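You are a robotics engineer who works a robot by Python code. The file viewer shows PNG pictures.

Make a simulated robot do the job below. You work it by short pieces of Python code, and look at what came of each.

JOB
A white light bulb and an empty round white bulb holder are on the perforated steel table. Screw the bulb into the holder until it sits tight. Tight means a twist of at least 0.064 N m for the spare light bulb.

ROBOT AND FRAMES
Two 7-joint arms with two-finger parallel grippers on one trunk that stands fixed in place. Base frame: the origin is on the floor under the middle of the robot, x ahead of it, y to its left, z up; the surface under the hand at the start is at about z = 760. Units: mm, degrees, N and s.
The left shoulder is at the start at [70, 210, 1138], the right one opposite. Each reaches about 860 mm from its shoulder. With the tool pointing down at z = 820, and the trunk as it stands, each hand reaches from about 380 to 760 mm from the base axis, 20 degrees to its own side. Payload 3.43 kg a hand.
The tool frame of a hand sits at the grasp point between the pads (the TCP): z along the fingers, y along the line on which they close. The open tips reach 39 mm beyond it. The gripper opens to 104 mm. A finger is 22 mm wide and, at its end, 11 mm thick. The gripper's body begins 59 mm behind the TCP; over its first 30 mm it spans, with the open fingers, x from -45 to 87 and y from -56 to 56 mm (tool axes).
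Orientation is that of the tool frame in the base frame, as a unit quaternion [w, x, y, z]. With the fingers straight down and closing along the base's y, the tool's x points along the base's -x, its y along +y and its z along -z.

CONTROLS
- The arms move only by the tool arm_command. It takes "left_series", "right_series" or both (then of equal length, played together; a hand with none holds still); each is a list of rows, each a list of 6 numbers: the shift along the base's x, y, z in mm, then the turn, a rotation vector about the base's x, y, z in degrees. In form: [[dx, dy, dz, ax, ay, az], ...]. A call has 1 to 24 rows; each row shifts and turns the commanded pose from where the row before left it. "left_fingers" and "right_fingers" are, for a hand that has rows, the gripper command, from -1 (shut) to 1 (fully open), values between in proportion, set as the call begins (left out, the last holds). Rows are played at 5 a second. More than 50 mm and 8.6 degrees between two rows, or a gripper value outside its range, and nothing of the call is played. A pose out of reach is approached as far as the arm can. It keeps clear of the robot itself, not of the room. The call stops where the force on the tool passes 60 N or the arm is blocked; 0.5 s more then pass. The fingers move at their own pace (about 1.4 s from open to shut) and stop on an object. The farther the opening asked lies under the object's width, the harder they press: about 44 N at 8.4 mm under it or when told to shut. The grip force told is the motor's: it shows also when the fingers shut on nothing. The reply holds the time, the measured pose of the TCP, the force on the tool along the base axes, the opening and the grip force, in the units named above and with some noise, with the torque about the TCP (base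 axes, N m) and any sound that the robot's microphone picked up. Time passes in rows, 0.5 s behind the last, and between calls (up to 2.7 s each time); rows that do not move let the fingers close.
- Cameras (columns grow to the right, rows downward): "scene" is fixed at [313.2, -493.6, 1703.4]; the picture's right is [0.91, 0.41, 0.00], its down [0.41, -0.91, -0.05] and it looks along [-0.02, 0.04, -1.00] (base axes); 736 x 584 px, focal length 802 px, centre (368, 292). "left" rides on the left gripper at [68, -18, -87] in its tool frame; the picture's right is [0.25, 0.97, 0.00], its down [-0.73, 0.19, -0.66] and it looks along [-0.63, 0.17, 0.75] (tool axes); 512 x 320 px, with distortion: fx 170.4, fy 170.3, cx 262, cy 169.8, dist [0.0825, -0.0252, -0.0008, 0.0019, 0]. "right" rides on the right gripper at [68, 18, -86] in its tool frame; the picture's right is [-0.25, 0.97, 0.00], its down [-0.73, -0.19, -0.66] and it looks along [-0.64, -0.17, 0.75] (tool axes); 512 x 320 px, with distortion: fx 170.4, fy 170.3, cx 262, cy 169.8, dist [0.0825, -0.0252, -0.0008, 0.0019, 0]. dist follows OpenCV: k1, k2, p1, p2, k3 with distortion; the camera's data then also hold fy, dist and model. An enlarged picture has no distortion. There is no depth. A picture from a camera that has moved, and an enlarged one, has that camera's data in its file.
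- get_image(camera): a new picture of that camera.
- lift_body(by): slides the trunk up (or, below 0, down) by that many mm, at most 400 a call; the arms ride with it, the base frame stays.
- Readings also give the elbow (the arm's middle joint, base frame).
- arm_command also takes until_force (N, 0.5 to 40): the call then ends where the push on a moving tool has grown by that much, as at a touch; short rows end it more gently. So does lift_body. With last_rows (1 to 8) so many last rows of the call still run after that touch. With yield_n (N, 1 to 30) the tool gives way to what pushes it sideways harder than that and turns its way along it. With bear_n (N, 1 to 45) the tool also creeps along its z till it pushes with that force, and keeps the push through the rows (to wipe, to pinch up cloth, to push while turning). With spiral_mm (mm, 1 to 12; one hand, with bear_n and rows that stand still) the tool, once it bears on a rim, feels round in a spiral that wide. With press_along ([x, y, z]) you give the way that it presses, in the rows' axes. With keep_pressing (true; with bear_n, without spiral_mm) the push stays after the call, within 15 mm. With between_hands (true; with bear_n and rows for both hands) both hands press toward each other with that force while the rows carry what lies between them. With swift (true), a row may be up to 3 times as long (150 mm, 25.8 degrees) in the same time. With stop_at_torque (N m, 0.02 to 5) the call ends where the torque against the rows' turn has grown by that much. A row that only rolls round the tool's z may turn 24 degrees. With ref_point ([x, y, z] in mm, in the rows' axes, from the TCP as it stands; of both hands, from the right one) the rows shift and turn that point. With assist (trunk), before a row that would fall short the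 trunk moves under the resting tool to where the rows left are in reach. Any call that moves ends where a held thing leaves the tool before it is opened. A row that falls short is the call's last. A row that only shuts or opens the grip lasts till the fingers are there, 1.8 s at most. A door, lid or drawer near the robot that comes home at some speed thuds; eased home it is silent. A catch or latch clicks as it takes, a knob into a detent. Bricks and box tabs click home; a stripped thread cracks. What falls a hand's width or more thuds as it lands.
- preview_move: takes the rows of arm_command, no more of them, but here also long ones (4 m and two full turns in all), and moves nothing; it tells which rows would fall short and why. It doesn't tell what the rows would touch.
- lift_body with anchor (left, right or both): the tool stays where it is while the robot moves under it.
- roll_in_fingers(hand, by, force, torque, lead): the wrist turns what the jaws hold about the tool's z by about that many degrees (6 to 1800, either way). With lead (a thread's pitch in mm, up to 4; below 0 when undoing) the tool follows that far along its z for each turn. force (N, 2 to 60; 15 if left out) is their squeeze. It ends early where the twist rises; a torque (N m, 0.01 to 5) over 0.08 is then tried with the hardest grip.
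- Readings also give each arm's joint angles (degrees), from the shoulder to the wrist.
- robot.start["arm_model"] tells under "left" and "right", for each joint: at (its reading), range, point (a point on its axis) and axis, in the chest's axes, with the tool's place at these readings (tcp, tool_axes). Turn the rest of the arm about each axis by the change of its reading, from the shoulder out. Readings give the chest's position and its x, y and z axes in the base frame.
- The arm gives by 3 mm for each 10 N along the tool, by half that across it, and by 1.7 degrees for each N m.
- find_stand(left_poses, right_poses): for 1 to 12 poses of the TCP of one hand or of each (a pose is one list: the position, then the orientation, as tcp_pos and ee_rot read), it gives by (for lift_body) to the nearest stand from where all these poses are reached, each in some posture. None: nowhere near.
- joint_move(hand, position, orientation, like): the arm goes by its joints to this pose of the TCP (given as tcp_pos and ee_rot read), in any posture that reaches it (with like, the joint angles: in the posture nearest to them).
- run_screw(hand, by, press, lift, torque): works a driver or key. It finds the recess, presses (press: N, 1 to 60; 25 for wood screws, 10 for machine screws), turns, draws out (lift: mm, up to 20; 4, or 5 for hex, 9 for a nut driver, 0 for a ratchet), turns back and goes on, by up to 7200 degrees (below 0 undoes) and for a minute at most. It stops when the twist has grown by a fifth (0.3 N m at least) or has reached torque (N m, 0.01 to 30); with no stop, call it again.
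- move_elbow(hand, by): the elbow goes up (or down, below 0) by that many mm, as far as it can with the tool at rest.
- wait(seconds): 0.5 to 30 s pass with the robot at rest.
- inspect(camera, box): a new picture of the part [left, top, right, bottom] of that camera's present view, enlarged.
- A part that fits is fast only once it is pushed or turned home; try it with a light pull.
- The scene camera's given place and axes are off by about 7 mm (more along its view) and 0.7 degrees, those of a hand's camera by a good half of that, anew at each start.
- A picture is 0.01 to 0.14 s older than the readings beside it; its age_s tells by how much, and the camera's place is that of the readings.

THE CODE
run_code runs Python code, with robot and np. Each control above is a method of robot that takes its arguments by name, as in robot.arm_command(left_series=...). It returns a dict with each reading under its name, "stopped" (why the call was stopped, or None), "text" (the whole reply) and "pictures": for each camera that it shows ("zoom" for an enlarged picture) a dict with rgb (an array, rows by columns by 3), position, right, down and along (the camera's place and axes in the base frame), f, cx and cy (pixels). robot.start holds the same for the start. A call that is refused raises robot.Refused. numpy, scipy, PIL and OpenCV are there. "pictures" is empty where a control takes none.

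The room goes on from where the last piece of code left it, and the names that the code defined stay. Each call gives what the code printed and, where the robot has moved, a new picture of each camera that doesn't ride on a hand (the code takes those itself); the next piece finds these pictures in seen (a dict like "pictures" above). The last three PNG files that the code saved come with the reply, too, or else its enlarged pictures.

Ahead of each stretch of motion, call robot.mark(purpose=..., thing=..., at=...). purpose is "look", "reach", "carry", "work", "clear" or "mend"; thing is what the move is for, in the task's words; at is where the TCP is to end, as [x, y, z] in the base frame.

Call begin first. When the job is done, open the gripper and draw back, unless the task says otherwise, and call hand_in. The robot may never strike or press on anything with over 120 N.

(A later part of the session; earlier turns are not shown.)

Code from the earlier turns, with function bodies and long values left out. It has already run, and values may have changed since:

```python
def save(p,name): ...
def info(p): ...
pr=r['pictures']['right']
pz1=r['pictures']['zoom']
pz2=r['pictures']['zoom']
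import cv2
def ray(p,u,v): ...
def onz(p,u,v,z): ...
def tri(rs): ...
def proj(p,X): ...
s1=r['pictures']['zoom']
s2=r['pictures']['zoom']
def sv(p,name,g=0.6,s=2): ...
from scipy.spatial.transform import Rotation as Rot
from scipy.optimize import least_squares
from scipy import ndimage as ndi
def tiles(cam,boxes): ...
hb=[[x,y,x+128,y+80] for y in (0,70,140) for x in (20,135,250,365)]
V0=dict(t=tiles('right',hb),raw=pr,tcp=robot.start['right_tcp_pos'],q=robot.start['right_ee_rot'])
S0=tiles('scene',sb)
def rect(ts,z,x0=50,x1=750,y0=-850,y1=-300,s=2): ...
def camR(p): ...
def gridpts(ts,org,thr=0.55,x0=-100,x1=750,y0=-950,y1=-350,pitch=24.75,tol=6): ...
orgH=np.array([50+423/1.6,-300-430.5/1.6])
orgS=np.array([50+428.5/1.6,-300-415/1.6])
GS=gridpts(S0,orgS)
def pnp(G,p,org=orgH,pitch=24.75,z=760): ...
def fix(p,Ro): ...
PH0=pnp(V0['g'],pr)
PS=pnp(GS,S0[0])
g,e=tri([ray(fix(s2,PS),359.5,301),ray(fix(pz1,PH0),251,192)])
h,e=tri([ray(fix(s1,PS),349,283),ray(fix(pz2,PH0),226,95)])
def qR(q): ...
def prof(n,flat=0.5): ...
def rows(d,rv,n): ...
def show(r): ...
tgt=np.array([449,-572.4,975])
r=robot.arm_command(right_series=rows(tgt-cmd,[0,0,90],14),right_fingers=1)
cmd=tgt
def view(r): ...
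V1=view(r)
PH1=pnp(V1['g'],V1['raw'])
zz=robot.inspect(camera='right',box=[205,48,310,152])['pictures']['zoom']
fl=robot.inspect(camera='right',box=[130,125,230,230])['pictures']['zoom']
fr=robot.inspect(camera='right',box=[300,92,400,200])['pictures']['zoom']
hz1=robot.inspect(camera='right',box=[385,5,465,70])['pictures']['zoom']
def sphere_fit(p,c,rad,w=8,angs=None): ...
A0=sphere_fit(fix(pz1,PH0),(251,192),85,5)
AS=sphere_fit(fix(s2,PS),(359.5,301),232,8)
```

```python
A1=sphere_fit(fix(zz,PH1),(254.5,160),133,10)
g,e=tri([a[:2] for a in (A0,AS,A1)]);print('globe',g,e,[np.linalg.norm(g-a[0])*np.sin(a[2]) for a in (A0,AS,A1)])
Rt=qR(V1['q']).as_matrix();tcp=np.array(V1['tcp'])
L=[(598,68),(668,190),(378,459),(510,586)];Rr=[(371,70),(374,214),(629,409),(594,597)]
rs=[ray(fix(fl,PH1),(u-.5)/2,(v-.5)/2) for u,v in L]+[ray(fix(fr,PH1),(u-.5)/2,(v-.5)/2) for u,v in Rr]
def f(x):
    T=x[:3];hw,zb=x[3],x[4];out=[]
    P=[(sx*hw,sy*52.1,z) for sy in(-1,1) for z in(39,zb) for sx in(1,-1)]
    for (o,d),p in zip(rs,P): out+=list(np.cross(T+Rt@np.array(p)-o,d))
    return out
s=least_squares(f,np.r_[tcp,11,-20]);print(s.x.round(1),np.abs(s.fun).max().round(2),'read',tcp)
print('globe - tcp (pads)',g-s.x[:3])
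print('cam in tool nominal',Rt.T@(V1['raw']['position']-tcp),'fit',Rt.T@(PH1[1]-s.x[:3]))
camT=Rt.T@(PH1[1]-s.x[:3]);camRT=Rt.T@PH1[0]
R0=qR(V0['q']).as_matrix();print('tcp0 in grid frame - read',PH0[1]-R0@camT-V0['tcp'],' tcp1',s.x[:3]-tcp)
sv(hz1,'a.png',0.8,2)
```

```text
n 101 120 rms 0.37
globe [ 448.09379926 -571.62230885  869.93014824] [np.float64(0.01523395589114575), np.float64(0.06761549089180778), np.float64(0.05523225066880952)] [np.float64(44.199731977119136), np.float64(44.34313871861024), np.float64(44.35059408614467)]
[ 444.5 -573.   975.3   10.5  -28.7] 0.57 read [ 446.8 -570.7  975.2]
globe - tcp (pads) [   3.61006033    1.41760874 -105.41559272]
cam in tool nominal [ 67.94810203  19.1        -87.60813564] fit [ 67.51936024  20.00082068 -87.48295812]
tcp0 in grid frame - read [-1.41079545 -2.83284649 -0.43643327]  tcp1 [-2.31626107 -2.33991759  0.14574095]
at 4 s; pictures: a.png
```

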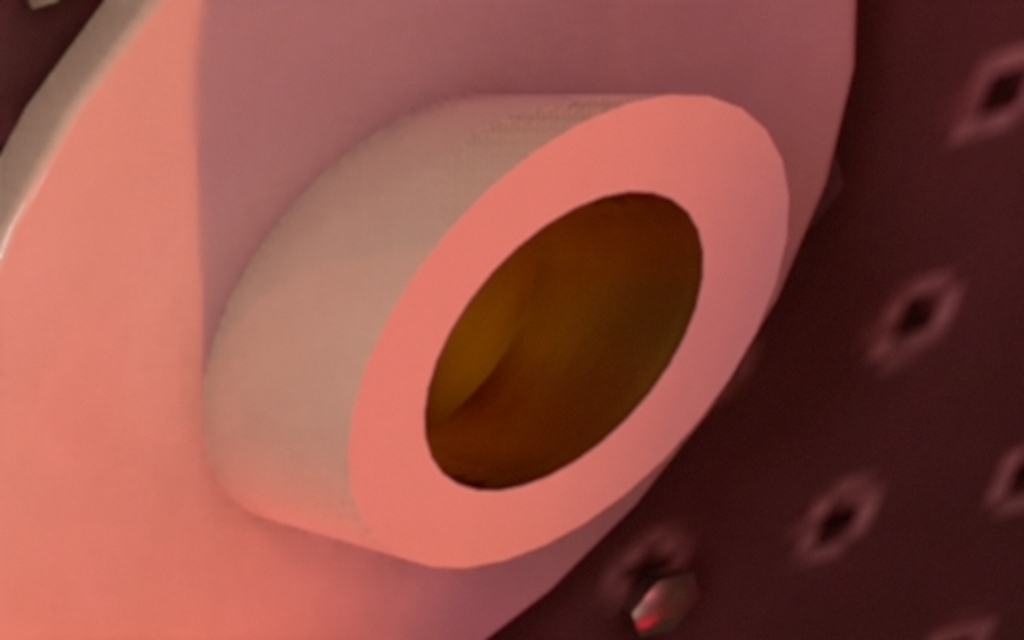

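```python
def hole_rays(p,seed,thr=None):
    a=cv2.GaussianBlur(p['rgb'].astype(np.float32),(0,0),0.8)[...,2]
    thr=thr or 55
    lab,_=ndi.label(a<thr);m=ndi.binary_fill_holes(lab==lab[seed[1],seed[0]])
    m4=cv2.resize(np.where(ndi.binary_dilation(m,iterations=3),a,255).astype(np.float32),None,fx=4,fy=4,interpolation=cv2.INTER_LINEAR)<thr
    c=max(cv2.findContours(m4.astype(np.uint8),cv2.RETR_EXTERNAL,cv2.CHAIN_APPROX_NONE)[0],key=len)[:,0]
    c=(c[::max(1,len(c)//80)]+.5)/4-.5
    return np.array(p['position'],float),np.array([ray(p,u,v)[1] for u,v in c])
HR=[hole_rays(fix(s1,PS),(349,283)),hole_rays(fix(pz2,PH0),(226,95)),hole_rays(fix(hz1,PH1),(282,170))]
def f(x):
    return np.concatenate([np.linalg.norm((o+D*((x[2]-o[2])/D[:,2:3]))[:,:2]-x[:2],axis=1)-x[3] for o,D in HR])
sh=least_squares(f,[244,-567,805,14],loss='soft_l1',f_scale=.2);H=sh.x;print('hole',H.round(2),sh.fun.std())
robot.mark(purpose='reach',thing='light bulb',at=[450.3,-569.2,878])
r=robot.arm_command(right_series=rows([3.4,1.5,-97.2],[0,0,0],8));show(r);last=r
V2=view(r);sv(V2['raw'],'r2.png',0.7,2)
V2['g']=gridpts(V2['t'],orgH+[3,1]);print(len(V2['g']));PH2=pnp(V2['g'],V2['raw'])
def tcp_grid(P): 
    R=P[0]@camRT.T;return P[1]-R@camT,R
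t2,R2=tcp_grid(PH2);print('tcp grid',t2,'globe-tcp',g-t2,'toolz',R2[:,2])
```

```text
hole [ 244.48 -566.55  806.53   14.34] 0.15959057413364275
{'stopped': None, 'time_s': 6.6, 'right_tcp_pos': [450.1, -570.3, 879.4], 'right_ee_rot': [0.0, -0.706, 0.708, 0.0], 'right_contact_force': [-0.8, -0.8, -0.3], 'right_torque': [0.01, -0.04, 0.02], 'right_gripper_width': 104.2, 'right_grip_force': 0.1, 'right_joint angles': [-45.6, 127.6, 2.9, 82.0, -43.5, 30.9, 22.8], 'right_elbow': [244.7, -495.0, 1266.8], "right joints allow a turn about the tool's z of": [160.0, -220.0], 'chest position': [2.9, -3.5, 1139.4]}
["right joints allow a turn about the tool's z of: [160.0, -220.0]"]
98
rot [ 0.15 -0.01 -0.02] dpos [-4.1 -1.5  1.9] rms 0.16
tcp grid [ 448.0030446  -572.50108295  880.05015283] globe-tcp [  0.09075466   0.87877411 -10.1200046 ] toolz [-8.27827299e-05 -2.46504066e-03 -9.99996958e-01]
at 7 s; pictures: scene, r2.png
```

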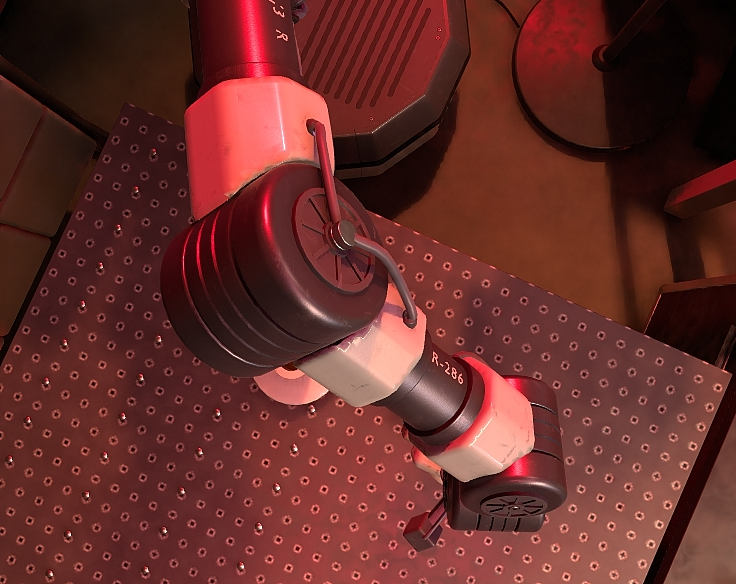

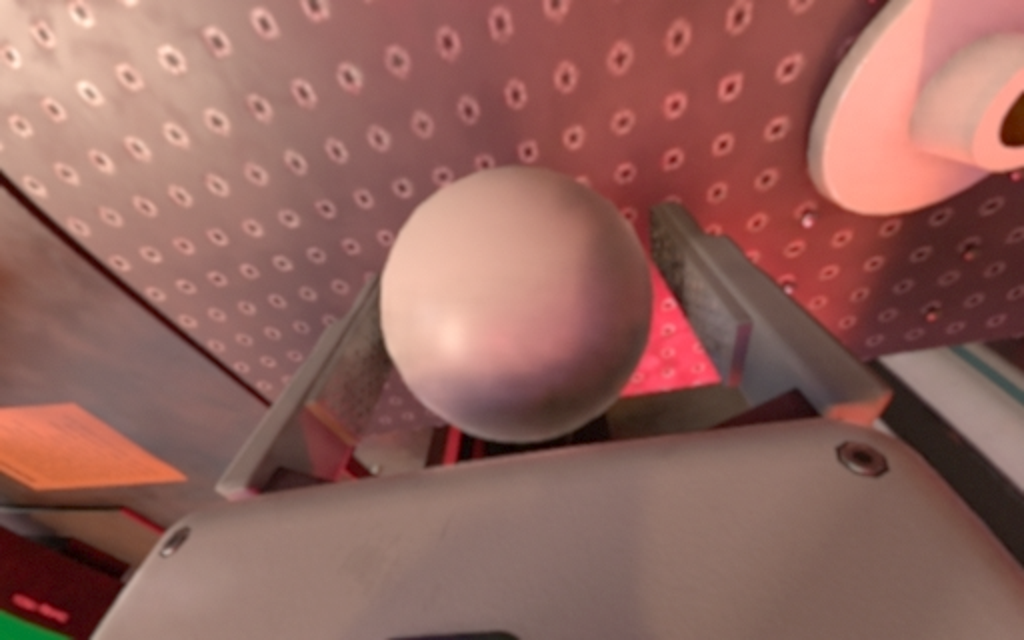

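```python
def fing(w): return 2*w/104-1
def globe_tool():
    z=robot.inspect(camera='right',box=[170,70,345,235])['pictures']['zoom']
    q=fix(z,(camRT,camT));c=proj(q,[0,0,10]);d=np.linalg.norm(camT-[0,0,10]);rad=q['f']*np.tan(np.arcsin(44.33/d))
    o,ax,al=sphere_fit(q,c,rad,10);return o+ax*44.33/np.sin(al),z
print('before',globe_tool()[0])
r=robot.arm_command(right_series=[[0,0.8,0,0,0,0]]+[[0]*6]*3,right_fingers=fing(84.5));show(r);last=r
gt,z=globe_tool();print('after',gt);sv(z,'a.png',0.8,2)
```

```text
n 106 120 rms 0.5
before [-1.03210263 -0.16335682 10.00631838]
{'stopped': None, 'time_s': 8.0, 'right_tcp_pos': [452.1, -569.8, 879.7], 'right_ee_rot': [0.0, -0.707, 0.707, 0.0], 'right_contact_force': [-0.2, -0.2, 1.1], 'right_mean force': [0.15, -0.03, -0.3], 'right_torque': [0.02, 0.0, -0.03], 'right_gripper_width': 89.5, 'right_grip_force': 19.5, 'right_joint angles': [-45.8, 127.6, 3.1, 82.0, -43.4, 31.0, 22.9], 'right_elbow': [248.2, -488.3, 1271.0], "right joints allow a turn about the tool's z of": [160.0, -220.0], 'chest position': [3.0, -3.5, 1139.4]}
["right joints allow a turn about the tool's z of: [160.0, -220.0]"]
n 95 120 rms 0.37
after [-0.13918398 -0.20998819  9.35301162]
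at 8 s; pictures: scene, a.png
```

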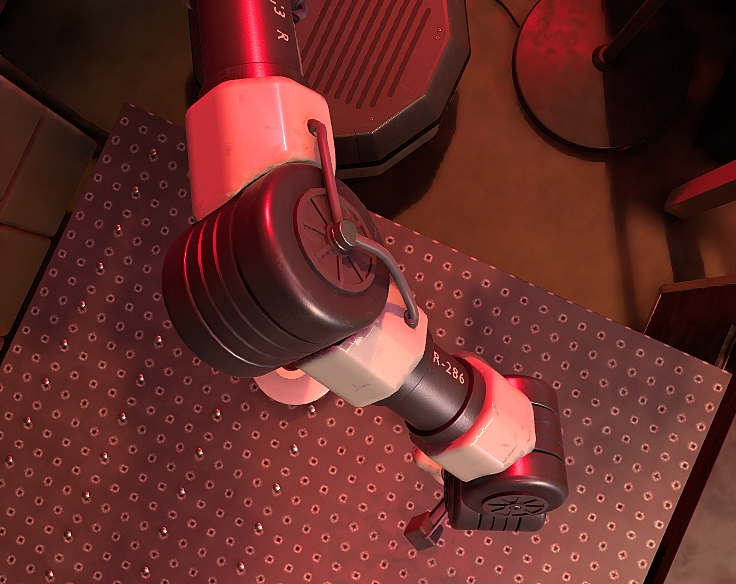

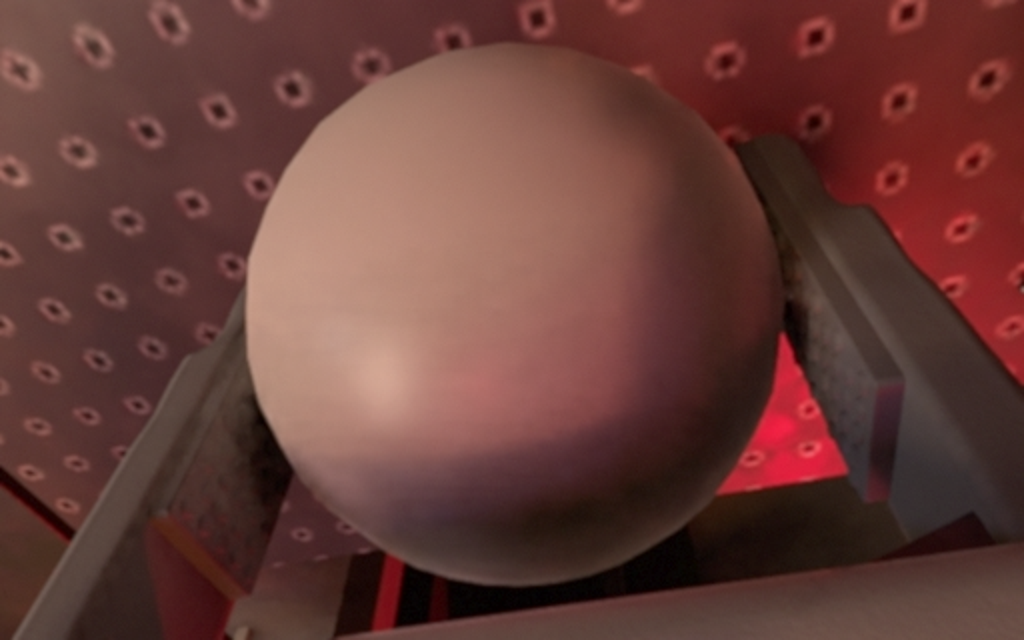

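```python
def locate(r):
    V=view(r);V['g']=gridpts(V['t'],orgH+[3,1]);P=pnp(V['g'],V['raw']);t,R=tcp_grid(P)
    V['P']=P;V['tg']=t;V['R']=R
    print(len(V['g']),'tcp grid',t.round(2),'read-grid',(np.array(r['right_tcp_pos'])-t).round(1),'toolz',R[:,2].round(4),'yaw',np.degrees(np.arctan2(-R[1,0],-R[0,0])).round(1));return V
V3=locate(last)
d=np.array([H[0],H[1],V3['tg'][2]+46.5+10])-V3['tg'];print(d)
n=16;t=np.arange(n+1)/n
ss=lambda x:(lambda y:y*y*(3-2*y))(np.clip(x,0,1))
sx=ss((t-0.12)/0.83);zz_=78*ss(t/0.5)+(d[2]-78)*ss((t-0.6)/0.4)
Pp=np.c_[d[0]*sx,d[1]*sx,zz_];rw=np.c_[np.diff(Pp,axis=0),np.zeros((n,3))].tolist()
print(robot.preview_move(right_series=rw)['text'])
robot.mark(purpose='carry',thing='light bulb',at=(np.array(last['right_tcp_pos'])+d).tolist())
r=robot.arm_command(right_series=rw);show(r);last=r
V4=locate(r);gt,z=globe_tool();print('globe in tool',gt,'hole-tcp',H[:3]-V4['tg']);sv(V4['raw'],'a.png',0.7,2)
```

```text
rot [0.08 0.06 0.03] dpos [-3.3 -2.   1.3] rms 0.17
100 tcp grid [ 448.38 -571.65  879.48] read-grid [3.7 1.9 0.2] toolz [-0.001  -0.0011 -1.    ] yaw 90.0
[-203.89148216    5.10459453   56.5       ]
every row is in reach
{'stopped': None, 'time_s': 11.5, 'right_tcp_pos': [247.1, -566.1, 935.8], 'right_ee_rot': [0.0, -0.706, 0.708, 0.0], 'right_contact_force': [0.1, -0.3, -0.9], 'right_torque': [0.0, 0.01, -0.03], 'right_gripper_width': 89.5, 'right_grip_force': 19.3, 'right_joint angles': [15.5, 124.2, -42.5, 116.1, -54.5, 19.5, 15.0], 'right_elbow': [44.3, -513.1, 1317.7], "right joints allow a turn about the tool's z of": [160.0, -190.0], 'chest position': [2.7, -2.0, 1138.7]}
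["right joints allow a turn about the tool's z of: [160.0, -190.0]"]
rot [0.05 0.03 0.  ] dpos [-2.4 -1.1  1.5] rms 0.19
193 tcp grid [ 246.06 -566.65  935.74] read-grid [1.  0.6 0.1] toolz [-0.0014 -0.0014 -1.    ] yaw 90.0
n 105 120 rms 0.41
globe in tool [-0.1620834  -0.20778098  9.30585413] hole-tcp [-1.57519361e+00  1.07137175e-01 -1.29216469e+02]
at 11 s; pictures: scene, a.png
```

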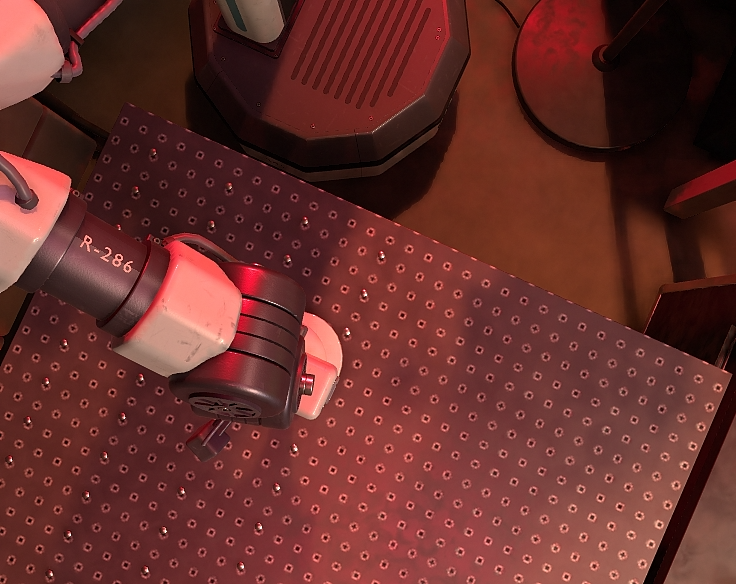

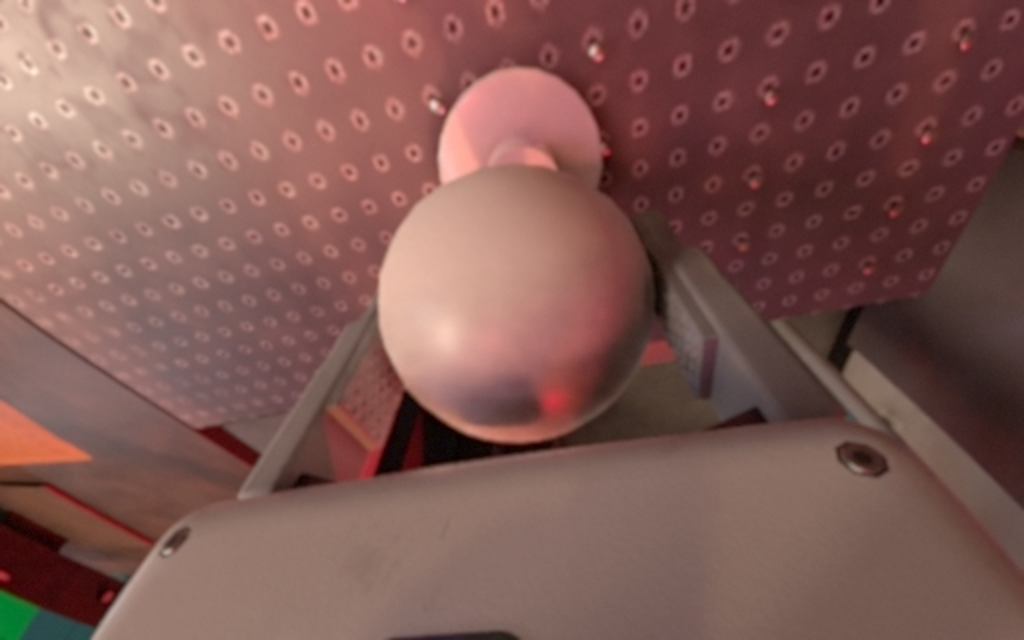

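```python
hb0=robot.inspect(camera='right',box=[215,28,305,98])['pictures']['zoom']
robot.mark(purpose='carry',thing='light bulb',at=[245.7,-566,912])
rw=[[-0.8,0.1,-3,0,0,0],[-0.6,0.1,-3,0,0,0]]+[[0,0,-2,0,0,0]]*15
r=robot.arm_command(right_series=rw,until_force=3);show(r);last=r
V5=locate(r);gt,z=globe_tool();print('globe in tool',gt,'hole-tcp',H[:3]-V5['tg'],'tip depth',H[2]-(V5['tg'][2]-gt[2]-110));sv(V5['raw'],'a.png',0.7,2)
```

```text
{'stopped': "stopped in row 16 (right hand): the force on the tool changed by as much as was asked; the commanded pose now lies on the row's line, as far along as the tool got", 'time_s': 15.1, 'right_tcp_pos': [245.1, -564.4, 908.1], 'right_ee_rot': [-0.001, -0.706, 0.708, 0.0], 'right_contact_force': [-1.7, 0.9, 0.9], 'right_torque': [0.01, 0.08, -0.02], 'right_gripper_width': 89.5, 'right_grip_force': 19.7, 'right_joint angles': [14.9, 120.9, -44.7, 115.9, -53.2, 15.6, 15.1], 'right_elbow': [49.3, -524.5, 1304.0], "right joints allow a turn about the tool's z of": [160.0, -190.0], 'chest position': [2.5, -1.8, 1138.7]}
["right joints allow a turn about the tool's z of: [160.0, -190.0]", "stopped in row 16 (right hand): the force on the tool changed by as much as was asked; the commanded pose now lies on the row's line, as far along as the tool got"]
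rot [ 0.16 -0.17 -0.05] dpos [-3.8 -2.5  0.4] rms 0.43
172 tcp grid [ 244.31 -566.49  907.88] read-grid [0.8 2.1 0.2] toolz [ 5.e-04  1.e-03 -1.e+00] yaw 89.9
n 105 120 rms 0.41
globe in tool [-0.23517141 -0.2043873   9.33485471] hole-tcp [ 1.75263360e-01 -5.75067548e-02 -1.01351116e+02] tip depth 17.983738942397736
at 15 s; pictures: scene, a.png
```

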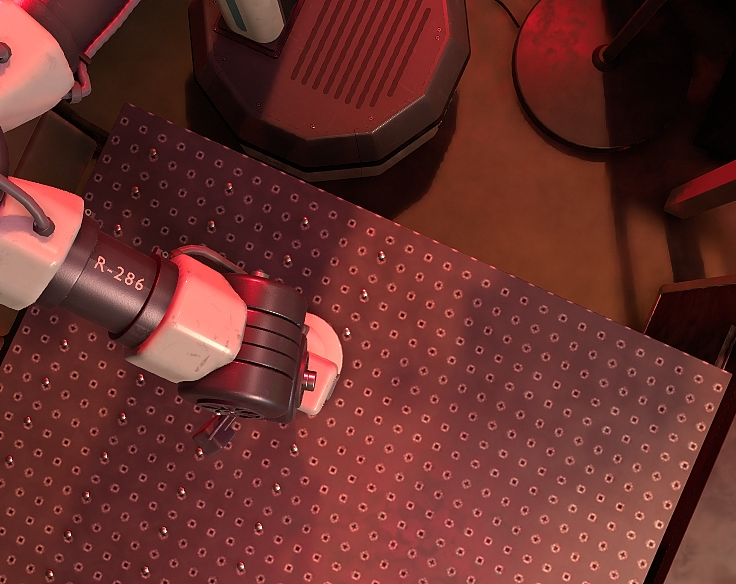

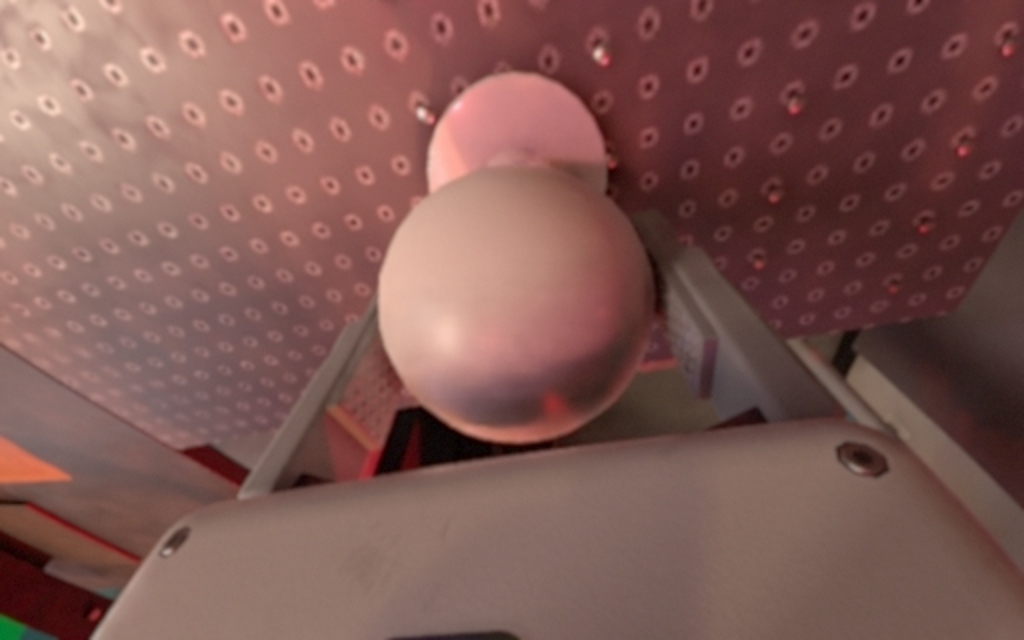

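```python
robot.mark(purpose='work',thing='light bulb',at=[245.5,-565,906])
r=robot.arm_command(right_series=rows([0,0,0],[0,0,-135],12),bear_n=4,stop_at_torque=0.08);show(r);last=r
def status(r):
    V=locate(r);gt,z=globe_tool();G=V['tg']+V['R']@gt;V['G']=G
    print('globe in tool',gt.round(2),'globe',G.round(2),'globe-hole',(G-H[:3]).round(2));sv(V['raw'],'a.png',0.7,2);return V
V6=status(r)
```

```text
{'stopped': None, 'time_s': 18.2, 'right_tcp_pos': [246.5, -563.3, 905.4], 'right_ee_rot': [-0.001, 0.385, 0.923, 0.002], 'right_contact_force': [-1.1, -0.5, 3.6], 'right_torque': [0.06, -0.11, 0.04], 'right_gripper_width': 89.5, 'right_grip_force': 18.7, 'right_joint angles': [26.5, 115.1, -46.2, 115.1, -64.8, 13.1, 148.1], 'right_elbow': [32.7, -540.8, 1267.1], "right joints allow a turn about the tool's z of": [20.0, -330.0], 'chest position': [2.3, -1.5, 1138.8]}
["right joints allow a turn about the tool's z of: [20.0, -330.0]"]
rot [-0.14 -0.05  0.11] dpos [ 1.7 -1.4  1.9] rms 0.18
100 tcp grid [ 245.44 -564.99  905.22] read-grid [1.1 1.7 0.2] toolz [ 0.0015  0.0057 -1.    ] yaw -45.3
n 92 120 rms 0.4
globe in tool [-0.07 -0.21  8.78] globe [ 245.35 -565.13  896.44] globe-hole [ 0.87  1.42 89.91]
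at 18 s; pictures: scene, a.png
```

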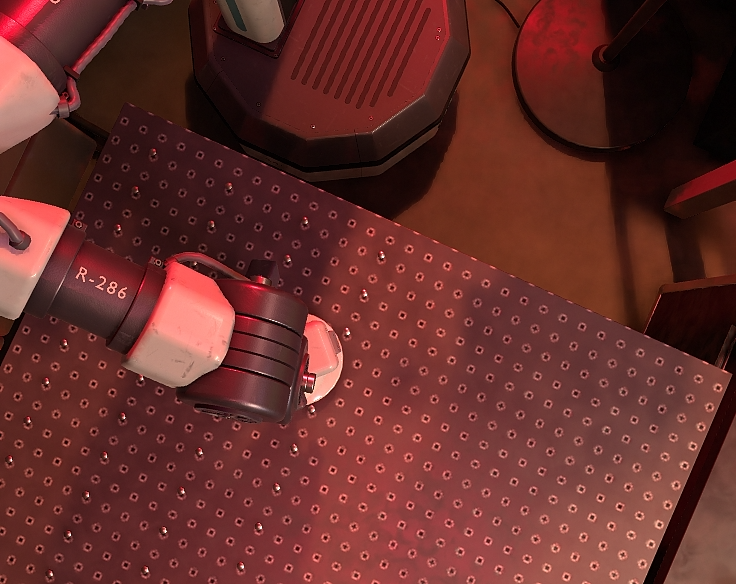

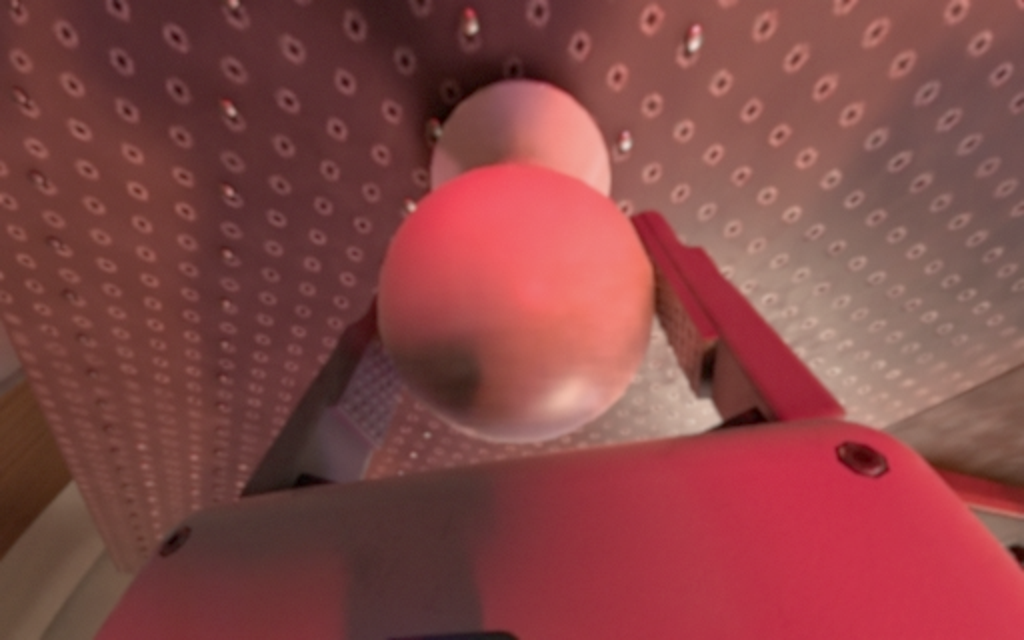

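```python
robot.mark(purpose='work',thing='light bulb',at=[246,-564,902])
r=robot.roll_in_fingers(hand='right',by=360,force=15,torque=0.08,lead=3.6);show(r);last=r
V7=status(r)
def holder_img(V,z=768):
    return rect([fix(p,V['P']) for p in V['t']],z,H[0]-70,H[0]+70,H[1]-70,H[1]+70,3)[:420,:420]
V0['P']=PH0;V1['P']=PH1
sv(np.vstack([np.hstack([holder_img(V0),holder_img(V1),holder_img(V4)]),np.hstack([holder_img(V5),holder_img(V6),holder_img(V7)])]),'b.png',0.8,1)
```

```text
{'stopped': None, 'time_s': 34.9, 'right_tcp_pos': [246.8, -563.9, 903.9], 'right_ee_rot': [0.001, 0.384, 0.923, 0.005], 'right_contact_force': [0.5, -0.4, 0.8], 'right_mean force': [-0.21, 0.39, -0.07], 'right_torque': [0.01, -0.01, 0.02], 'right_gripper_width': 104.0, 'right_grip_force': 0.1, 'right_joint angles': [29.4, 114.0, -47.3, 114.7, -66.7, 12.9, 147.1], 'right_elbow': [27.4, -542.3, 1255.6], 'chest position': [2.8, -1.9, 1138.7]}
['fingers rolled: 360.0', 'strokes: 3']
rot [-0.02 -0.08  0.  ] dpos [ 1.2 -1.4  1. ] rms 0.2
137 tcp grid [ 246.23 -565.06  904.16] read-grid [ 0.6  1.2 -0.3] toolz [ 0.0053  0.0131 -0.9999] yaw -45.0
n 98 120 rms 3.67
globe in tool [ 1.05 -0.16  7.53] globe [ 245.42 -564.34  896.64] globe-hole [ 0.93  2.21 90.11]
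at 35 s; pictures: scene, a.png, b.png
```

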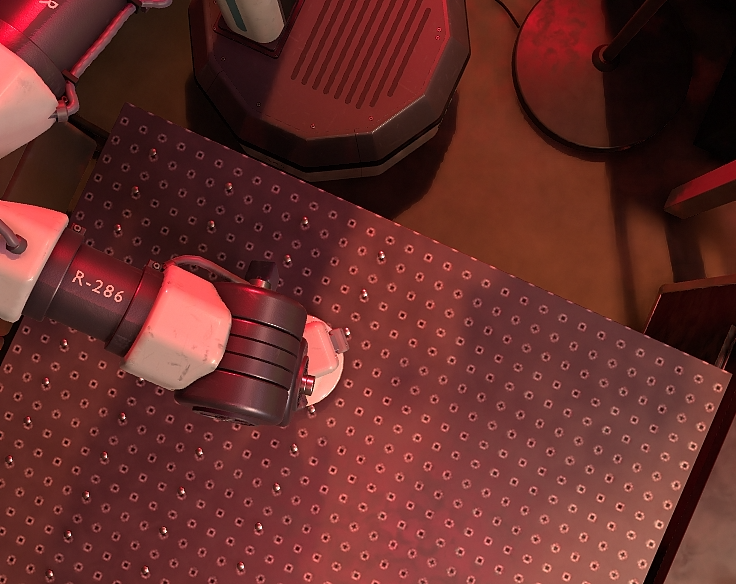

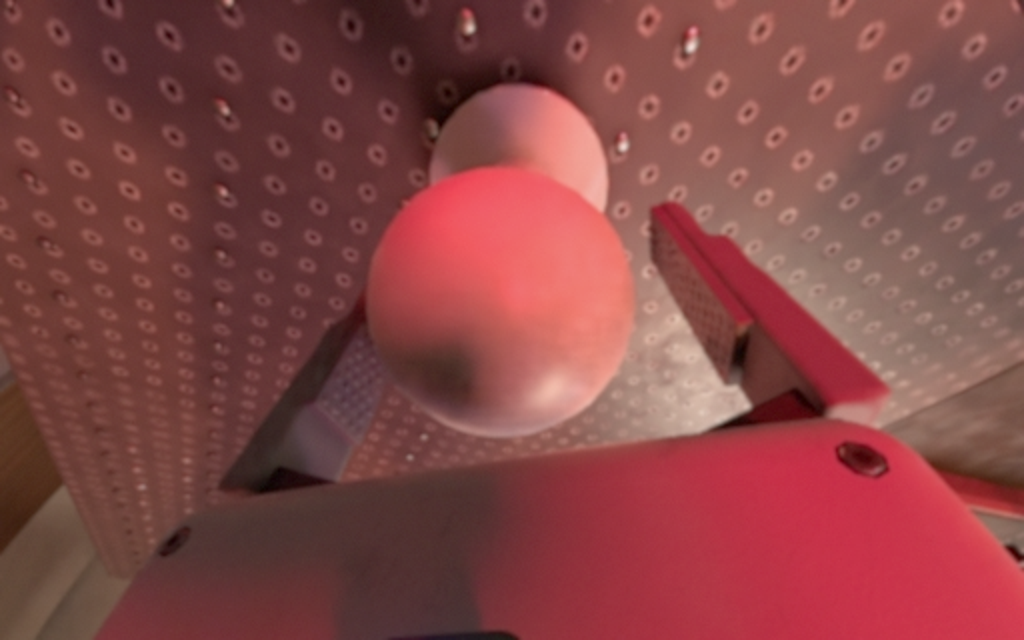

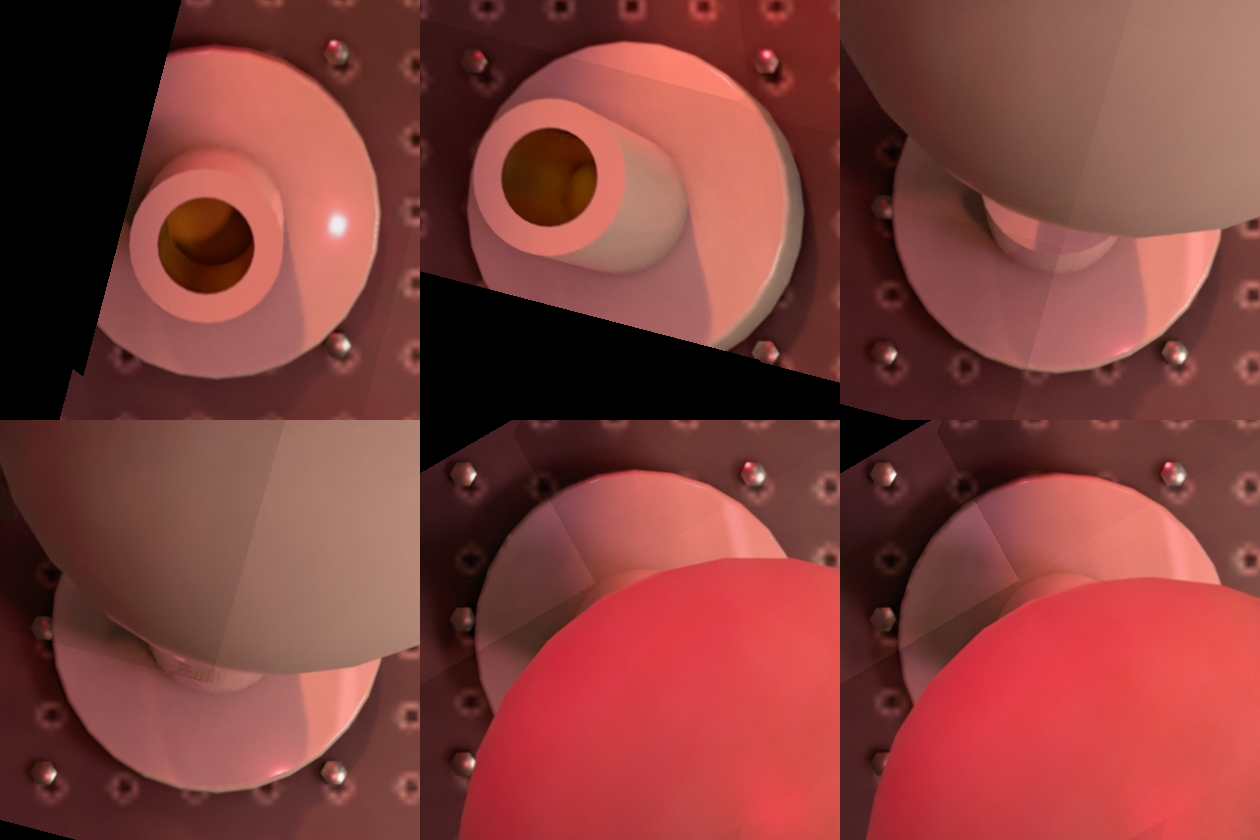

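```python
def globe_tool(guess=(0,0,10)):
    z=robot.inspect(camera='right',box=[165,65,350,240])['pictures']['zoom']
    q=fix(z,(camRT,camT));G=np.array(guess,float)
    for w in (24,10,5):
        c=proj(q,G);d=np.linalg.norm(camT-G);rad=q['f']*np.tan(np.arcsin(44.33/d))
        o,ax,al=sphere_fit(q,c,rad,w);G=o+ax*44.33/np.sin(al)
    return G,z
gt,z=globe_tool((0,-5,10));G=V7['tg']+V7['R']@gt;print(gt,G,G-H[:3]);sv(z,'a.png',0.8,2)
def base_fit(V,a0,a1,z=768,rad=None):
    im=cv2.GaussianBlur(rect([fix(p,V['P']) for p in V['t']],z,H[0]-70,H[0]+70,H[1]-70,H[1]+70,5).astype(np.float32),(0,0),1.2).sum(-1);pts=[]
    for a in np.radians(np.arange(a0,a1,1.)):
        rs=np.arange(49,61,0.05);u=(70+rs*np.cos(a))*5;v=(70-rs*np.sin(a))*5
        gr=-ndi.gaussian_filter1d(np.gradient(ndi.map_coordinates(im,[v,u],order=1)),4);i=gr.argmax();pts.append((rs[i]*np.cos(a),rs[i]*np.sin(a)))
    pts=np.array(pts)
    s=least_squares(lambda x:np.linalg.norm(pts-x[:2],axis=1)-(rad or x[2]),[0,0,55],loss='cauchy',f_scale=.2)
    an=np.arctan2(*(pts-s.x[:2]).T[::-1]);res=np.clip(s.fun,-.4,.4)
    sp={n:np.mean(res*np.exp(1j*n*an)) for n in range(16,50)};n=max(sp,key=lambda n:abs(sp[n]))
    print(s.x.round(2),'n',n,'amp',abs(sp[n]).round(3),'phase28',(np.degrees(np.angle(sp[28]))/28).round(1));return s.x
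base_fit(V0,-110,100);base_fit(V4,165,345);base_fit(V5,165,345);base_fit(V6,30,200);base_fit(V7,30,200)
sc=robot.inspect(camera='scene',box=[260,290,380,420])['pictures']['zoom'];sv(sc,'b.png',0.8,1)
lz=robot.inspect(camera='left',box=[0,0,130,170])['pictures']['zoom'];sv(lz,'c.png',0.7,2)
```

```text
n 89 120 rms 0.36
n 98 120 rms 0.35
n 101 120 rms 0.45
[-1.16241725 -5.51888752 12.33102328] [ 243.2186965  -569.62596942  891.75352234] [-1.26508457 -3.07938856 85.22524762]
[ 1.83 -1.29 54.69] n 28 amp 0.074 phase28 0.2
[ 2.07  0.98 54.88] n 28 amp 0.06 phase28 0.8
[ 2.22  1.2  55.03] n 28 amp 0.058 phase28 0.9
[ 3.42 -1.98 55.25] n 28 amp 0.058 phase28 1.5
[ 4.44 -3.1  55.18] n 28 amp 0.059 phase28 1.8
at 35 s; pictures: a.png, b.png, c.png
```

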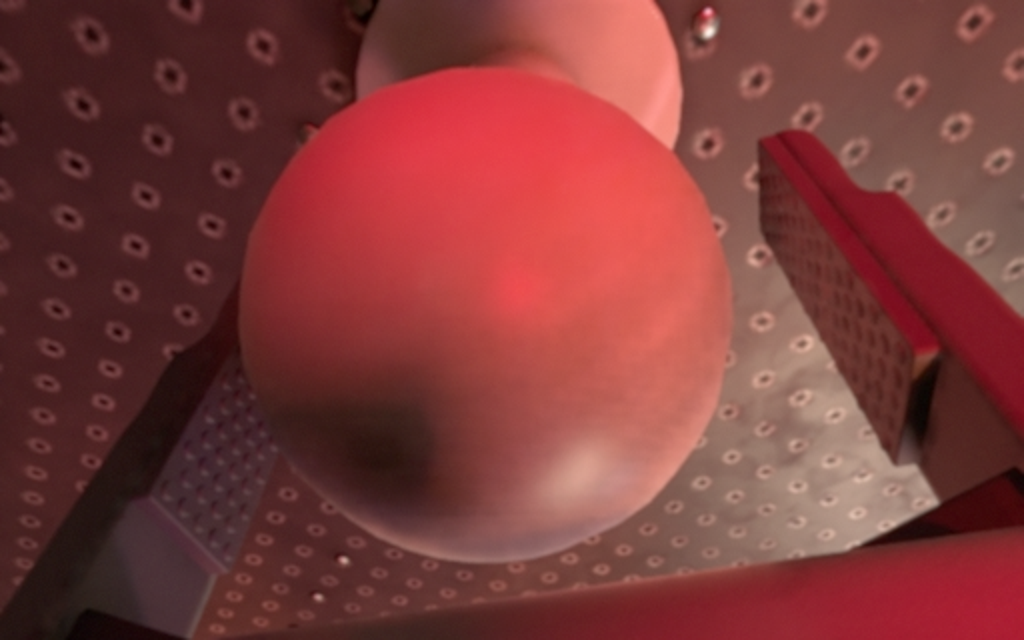

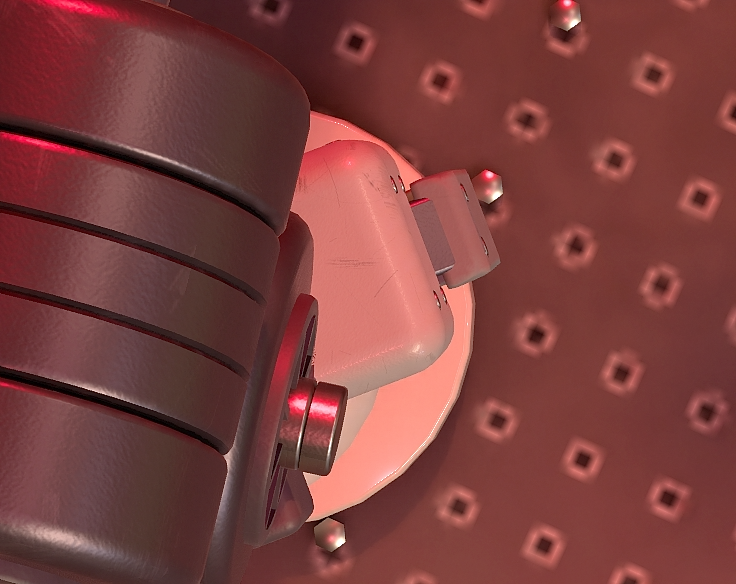

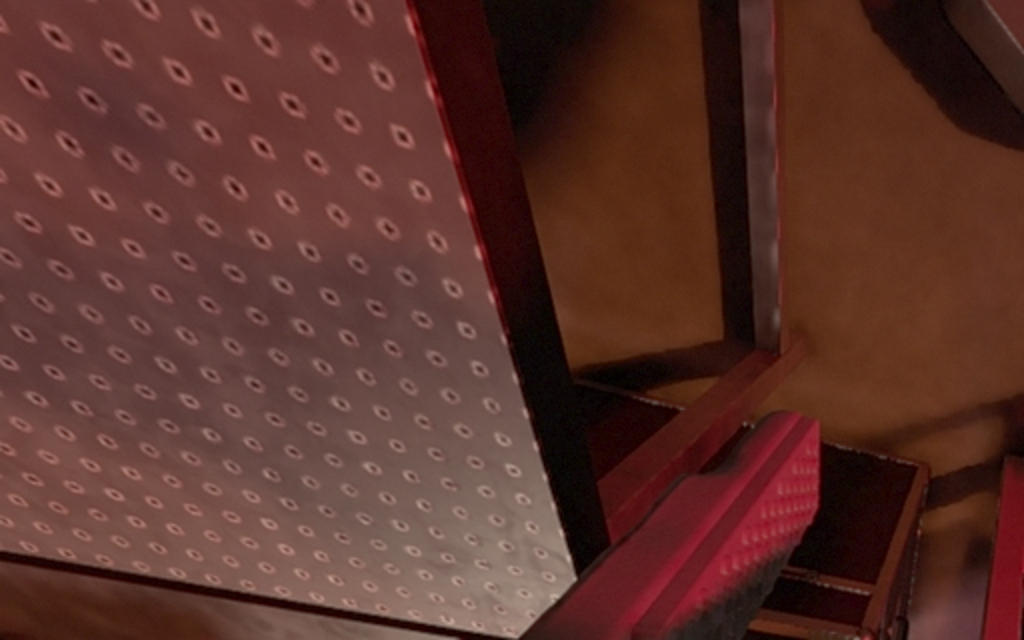

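```python
def edge_rays(ts,P,z,c,r0,r1,a0,a1,sign=-1):
    tt=[fix(p,P) for p in ts]
    im=cv2.GaussianBlur(rect(tt,z,c[0]-70,c[0]+70,c[1]-70,c[1]+70,6).astype(np.float32),(0,0),1.2).sum(-1);pts=[]
    for a in np.radians(np.arange(a0,a1,2.)):
        rs=np.arange(r0,r1,0.05);u=(70+rs*np.cos(a))*6;v=(70-rs*np.sin(a))*6
        gr=ndi.gaussian_filter1d(np.gradient(ndi.map_coordinates(im,[v,u],order=1)),3);gr=np.abs(gr) if sign==0 else sign*gr
        i=gr.argmax();pts.append((c[0]+rs[i]*np.cos(a),c[1]+rs[i]*np.sin(a),z))
    D=np.array(pts)-P[1];return P[1],D/np.linalg.norm(D,axis=1)[:,None]
def circ(RS,x0):
    def f(x):
        n=np.array([x[4],x[5],1.]);return np.concatenate([np.linalg.norm(o+D*(((x[:3]-o)@n)/(D@n))[:,None]-x[:3],axis=1)-x[3] for o,D in RS])
    s=least_squares(f,np.r_[x0,0,0],loss='cauchy',f_scale=.2,x_scale=[1,1,1,1,.02,.02]);print(s.x[:4].round(2),'normal tilt deg',np.degrees(s.x[4:]).round(2),'mad',np.median(np.abs(s.fun)).round(3));return s.x
circ(HR,H)
circ([edge_rays([s1],PS,806.5,H,12,17,0,360,1),edge_rays([pz2],PH0,806.5,H,12,17,0,360,1),edge_rays([hz1],PH1,806.5,H,12,17,0,360,1)],H)
circ([edge_rays([s1],PS,806.5,H,21,24.5,60,330,0),edge_rays([pz2],PH0,806.5,H,21,24.5,100,330,0),edge_rays([hz1],PH1,806.5,H,21,25,0,360,0)],np.r_[H[:3],23])
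c=H[:2]+[2,0]
circ([edge_rays([s1],PS,773,c,50,58,140,340),edge_rays(V0['t'],PH0,773,c,50,58,-110,100),edge_rays(V4['t'],V4['P'],773,c,50,58,165,345),edge_rays(V1['t'],PH1,773,c,50,58,75,130)],np.r_[c,773,54])
sv(np.hstack([rect([fix(p,P)],806.5,H[0]-30,H[0]+30,H[1]-30,H[1]+30,7)[:420,:420] for p,P in((s1,PS),(pz2,PH0),(hz1,PH1))]),'a.png',0.8,1)
sv(V1['t'][3],'b.png',0.7,2);sv(V1['t'][2],'c.png',0.7,2)
```

```text
[ 244.46 -566.54  806.56   14.42] normal tilt deg [-2.33 -0.11] mad 0.059
[ 244.45 -566.53  806.51   14.38] normal tilt deg [-2.46 -0.08] mad 0.047
[ 244.5  -566.53  806.62   22.75] normal tilt deg [-2.25 -0.19] mad 0.071
[ 246.17 -566.54  772.26   54.1 ] normal tilt deg [-1.86 -0.25] mad 0.088
at 35 s; pictures: a.png, b.png, c.png
```

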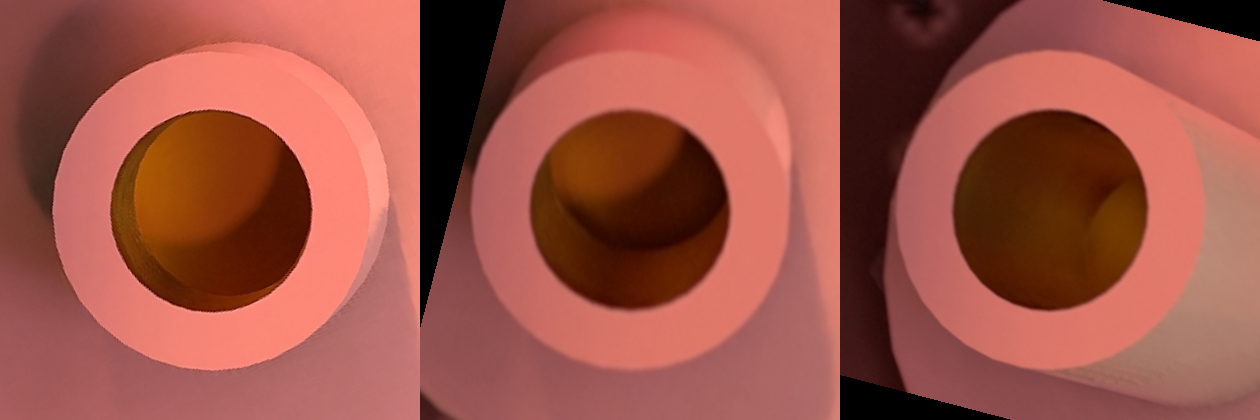

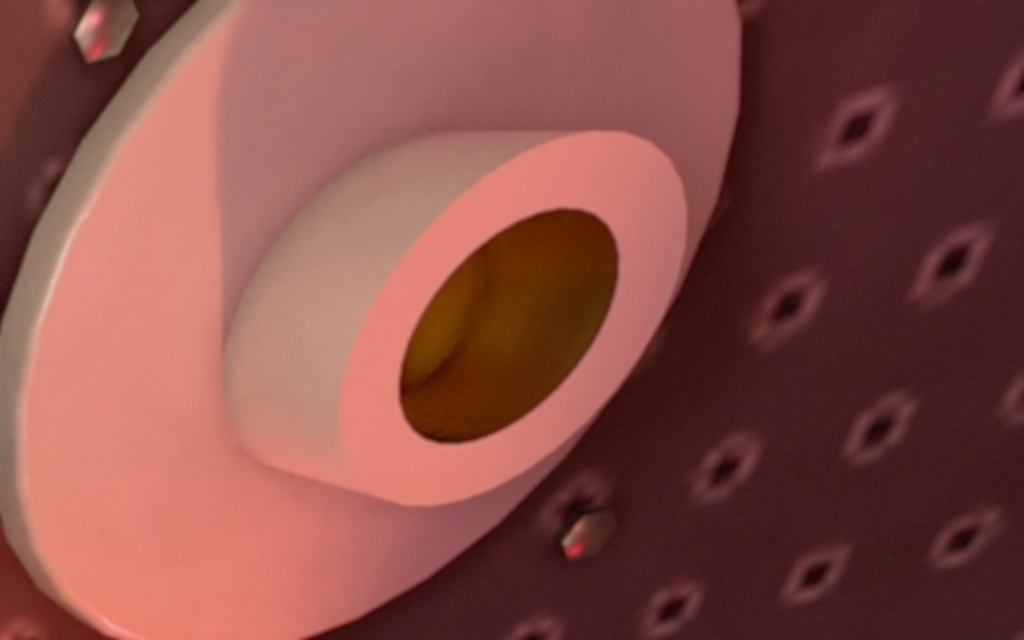

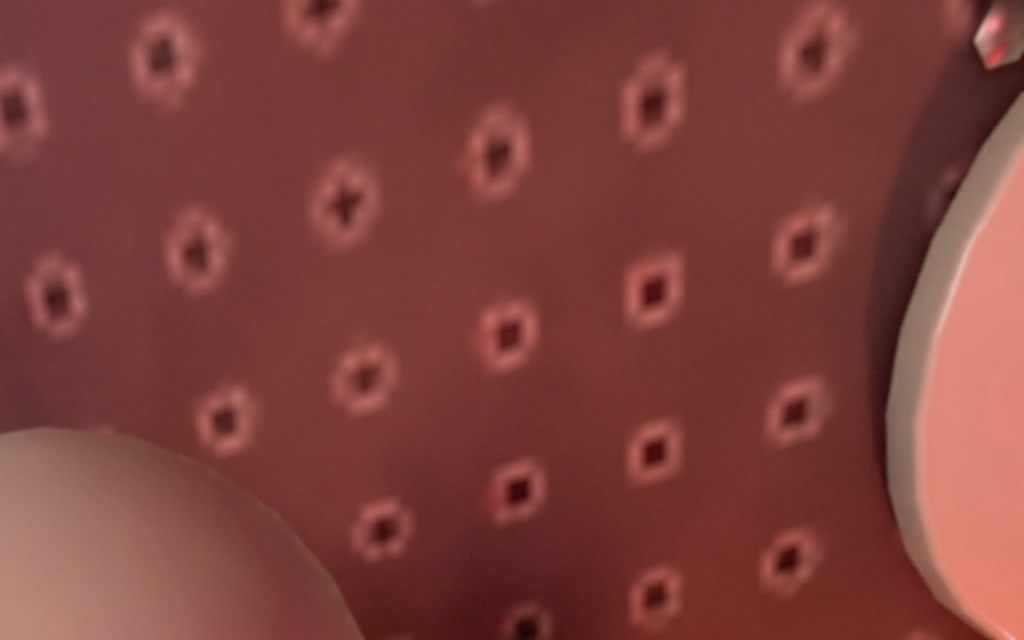

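```python
def axis_fit(V,G,a0,a1,c0=None):
    c0=H[:2]+[3,-1] if c0 is None else c0
    o,D=edge_rays(V['t'],V['P'],772.3,c0,49,59,a0,a1)
    def pts(x):
        c=np.r_[x,772.3];n=(G-c)/np.linalg.norm(G-c);return o+D*(((c-o)@n)/(D@n))[:,None]-c
    s=least_squares(lambda x:np.linalg.norm(pts(x),axis=1)-54.1,c0,loss='cauchy',f_scale=.2)
    c=np.r_[s.x,772.3];n=(G-c)/np.linalg.norm(G-c);p=pts(s.x);an=np.arctan2(p[:,1],p[:,0]);sp=np.mean(np.clip(s.fun,-.4,.4)*np.exp(28j*an))
    print('base',c.round(2),'tilt',np.degrees(n[:2]).round(2),'len',np.linalg.norm(G-c).round(2),'mad',np.median(np.abs(s.fun)).round(2),'facet',abs(sp).round(3),(np.degrees(np.angle(sp))/28).round(1));return c,n
V7['G']=G
axis_fit(V6,V6['G'],30,200);c7,n7=axis_fit(V7,G,30,200)
want=G+n7*8;dsh=want-V7['tg'];zt=V7['R'][:,2];rv=np.degrees(np.cross(zt,-n7));print(dsh,rv)
print(qR(last['right_ee_rot']).as_matrix()[:,2])
rw=[np.r_[dsh*.5,rv*.5+n7*4].tolist(),np.r_[dsh*.5,rv*.5+n7*8].tolist()]+[np.r_[0,0,0,n7*a].tolist() for a in [14,20]+[23]*7+[19,10,4]]
print(robot.preview_move(right_series=rw)['text'])
```

```text
base [ 247.15 -567.17  772.3 ] tilt [-0.83  0.94] len 124.17 mad 0.12 facet 0.059 1.7
base [ 248.11 -568.43  772.3 ] tilt [-2.34 -0.57] len 119.56 mad 0.1 facet 0.053 2.0
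[-3.33978982 -4.64377926 -4.41519189] [-0.17608333 -2.03814591 -0.02761894]
[ 0.00568935  0.00846699 -0.99994797]
every row is in reach
at 35 s; pictures: scene
```

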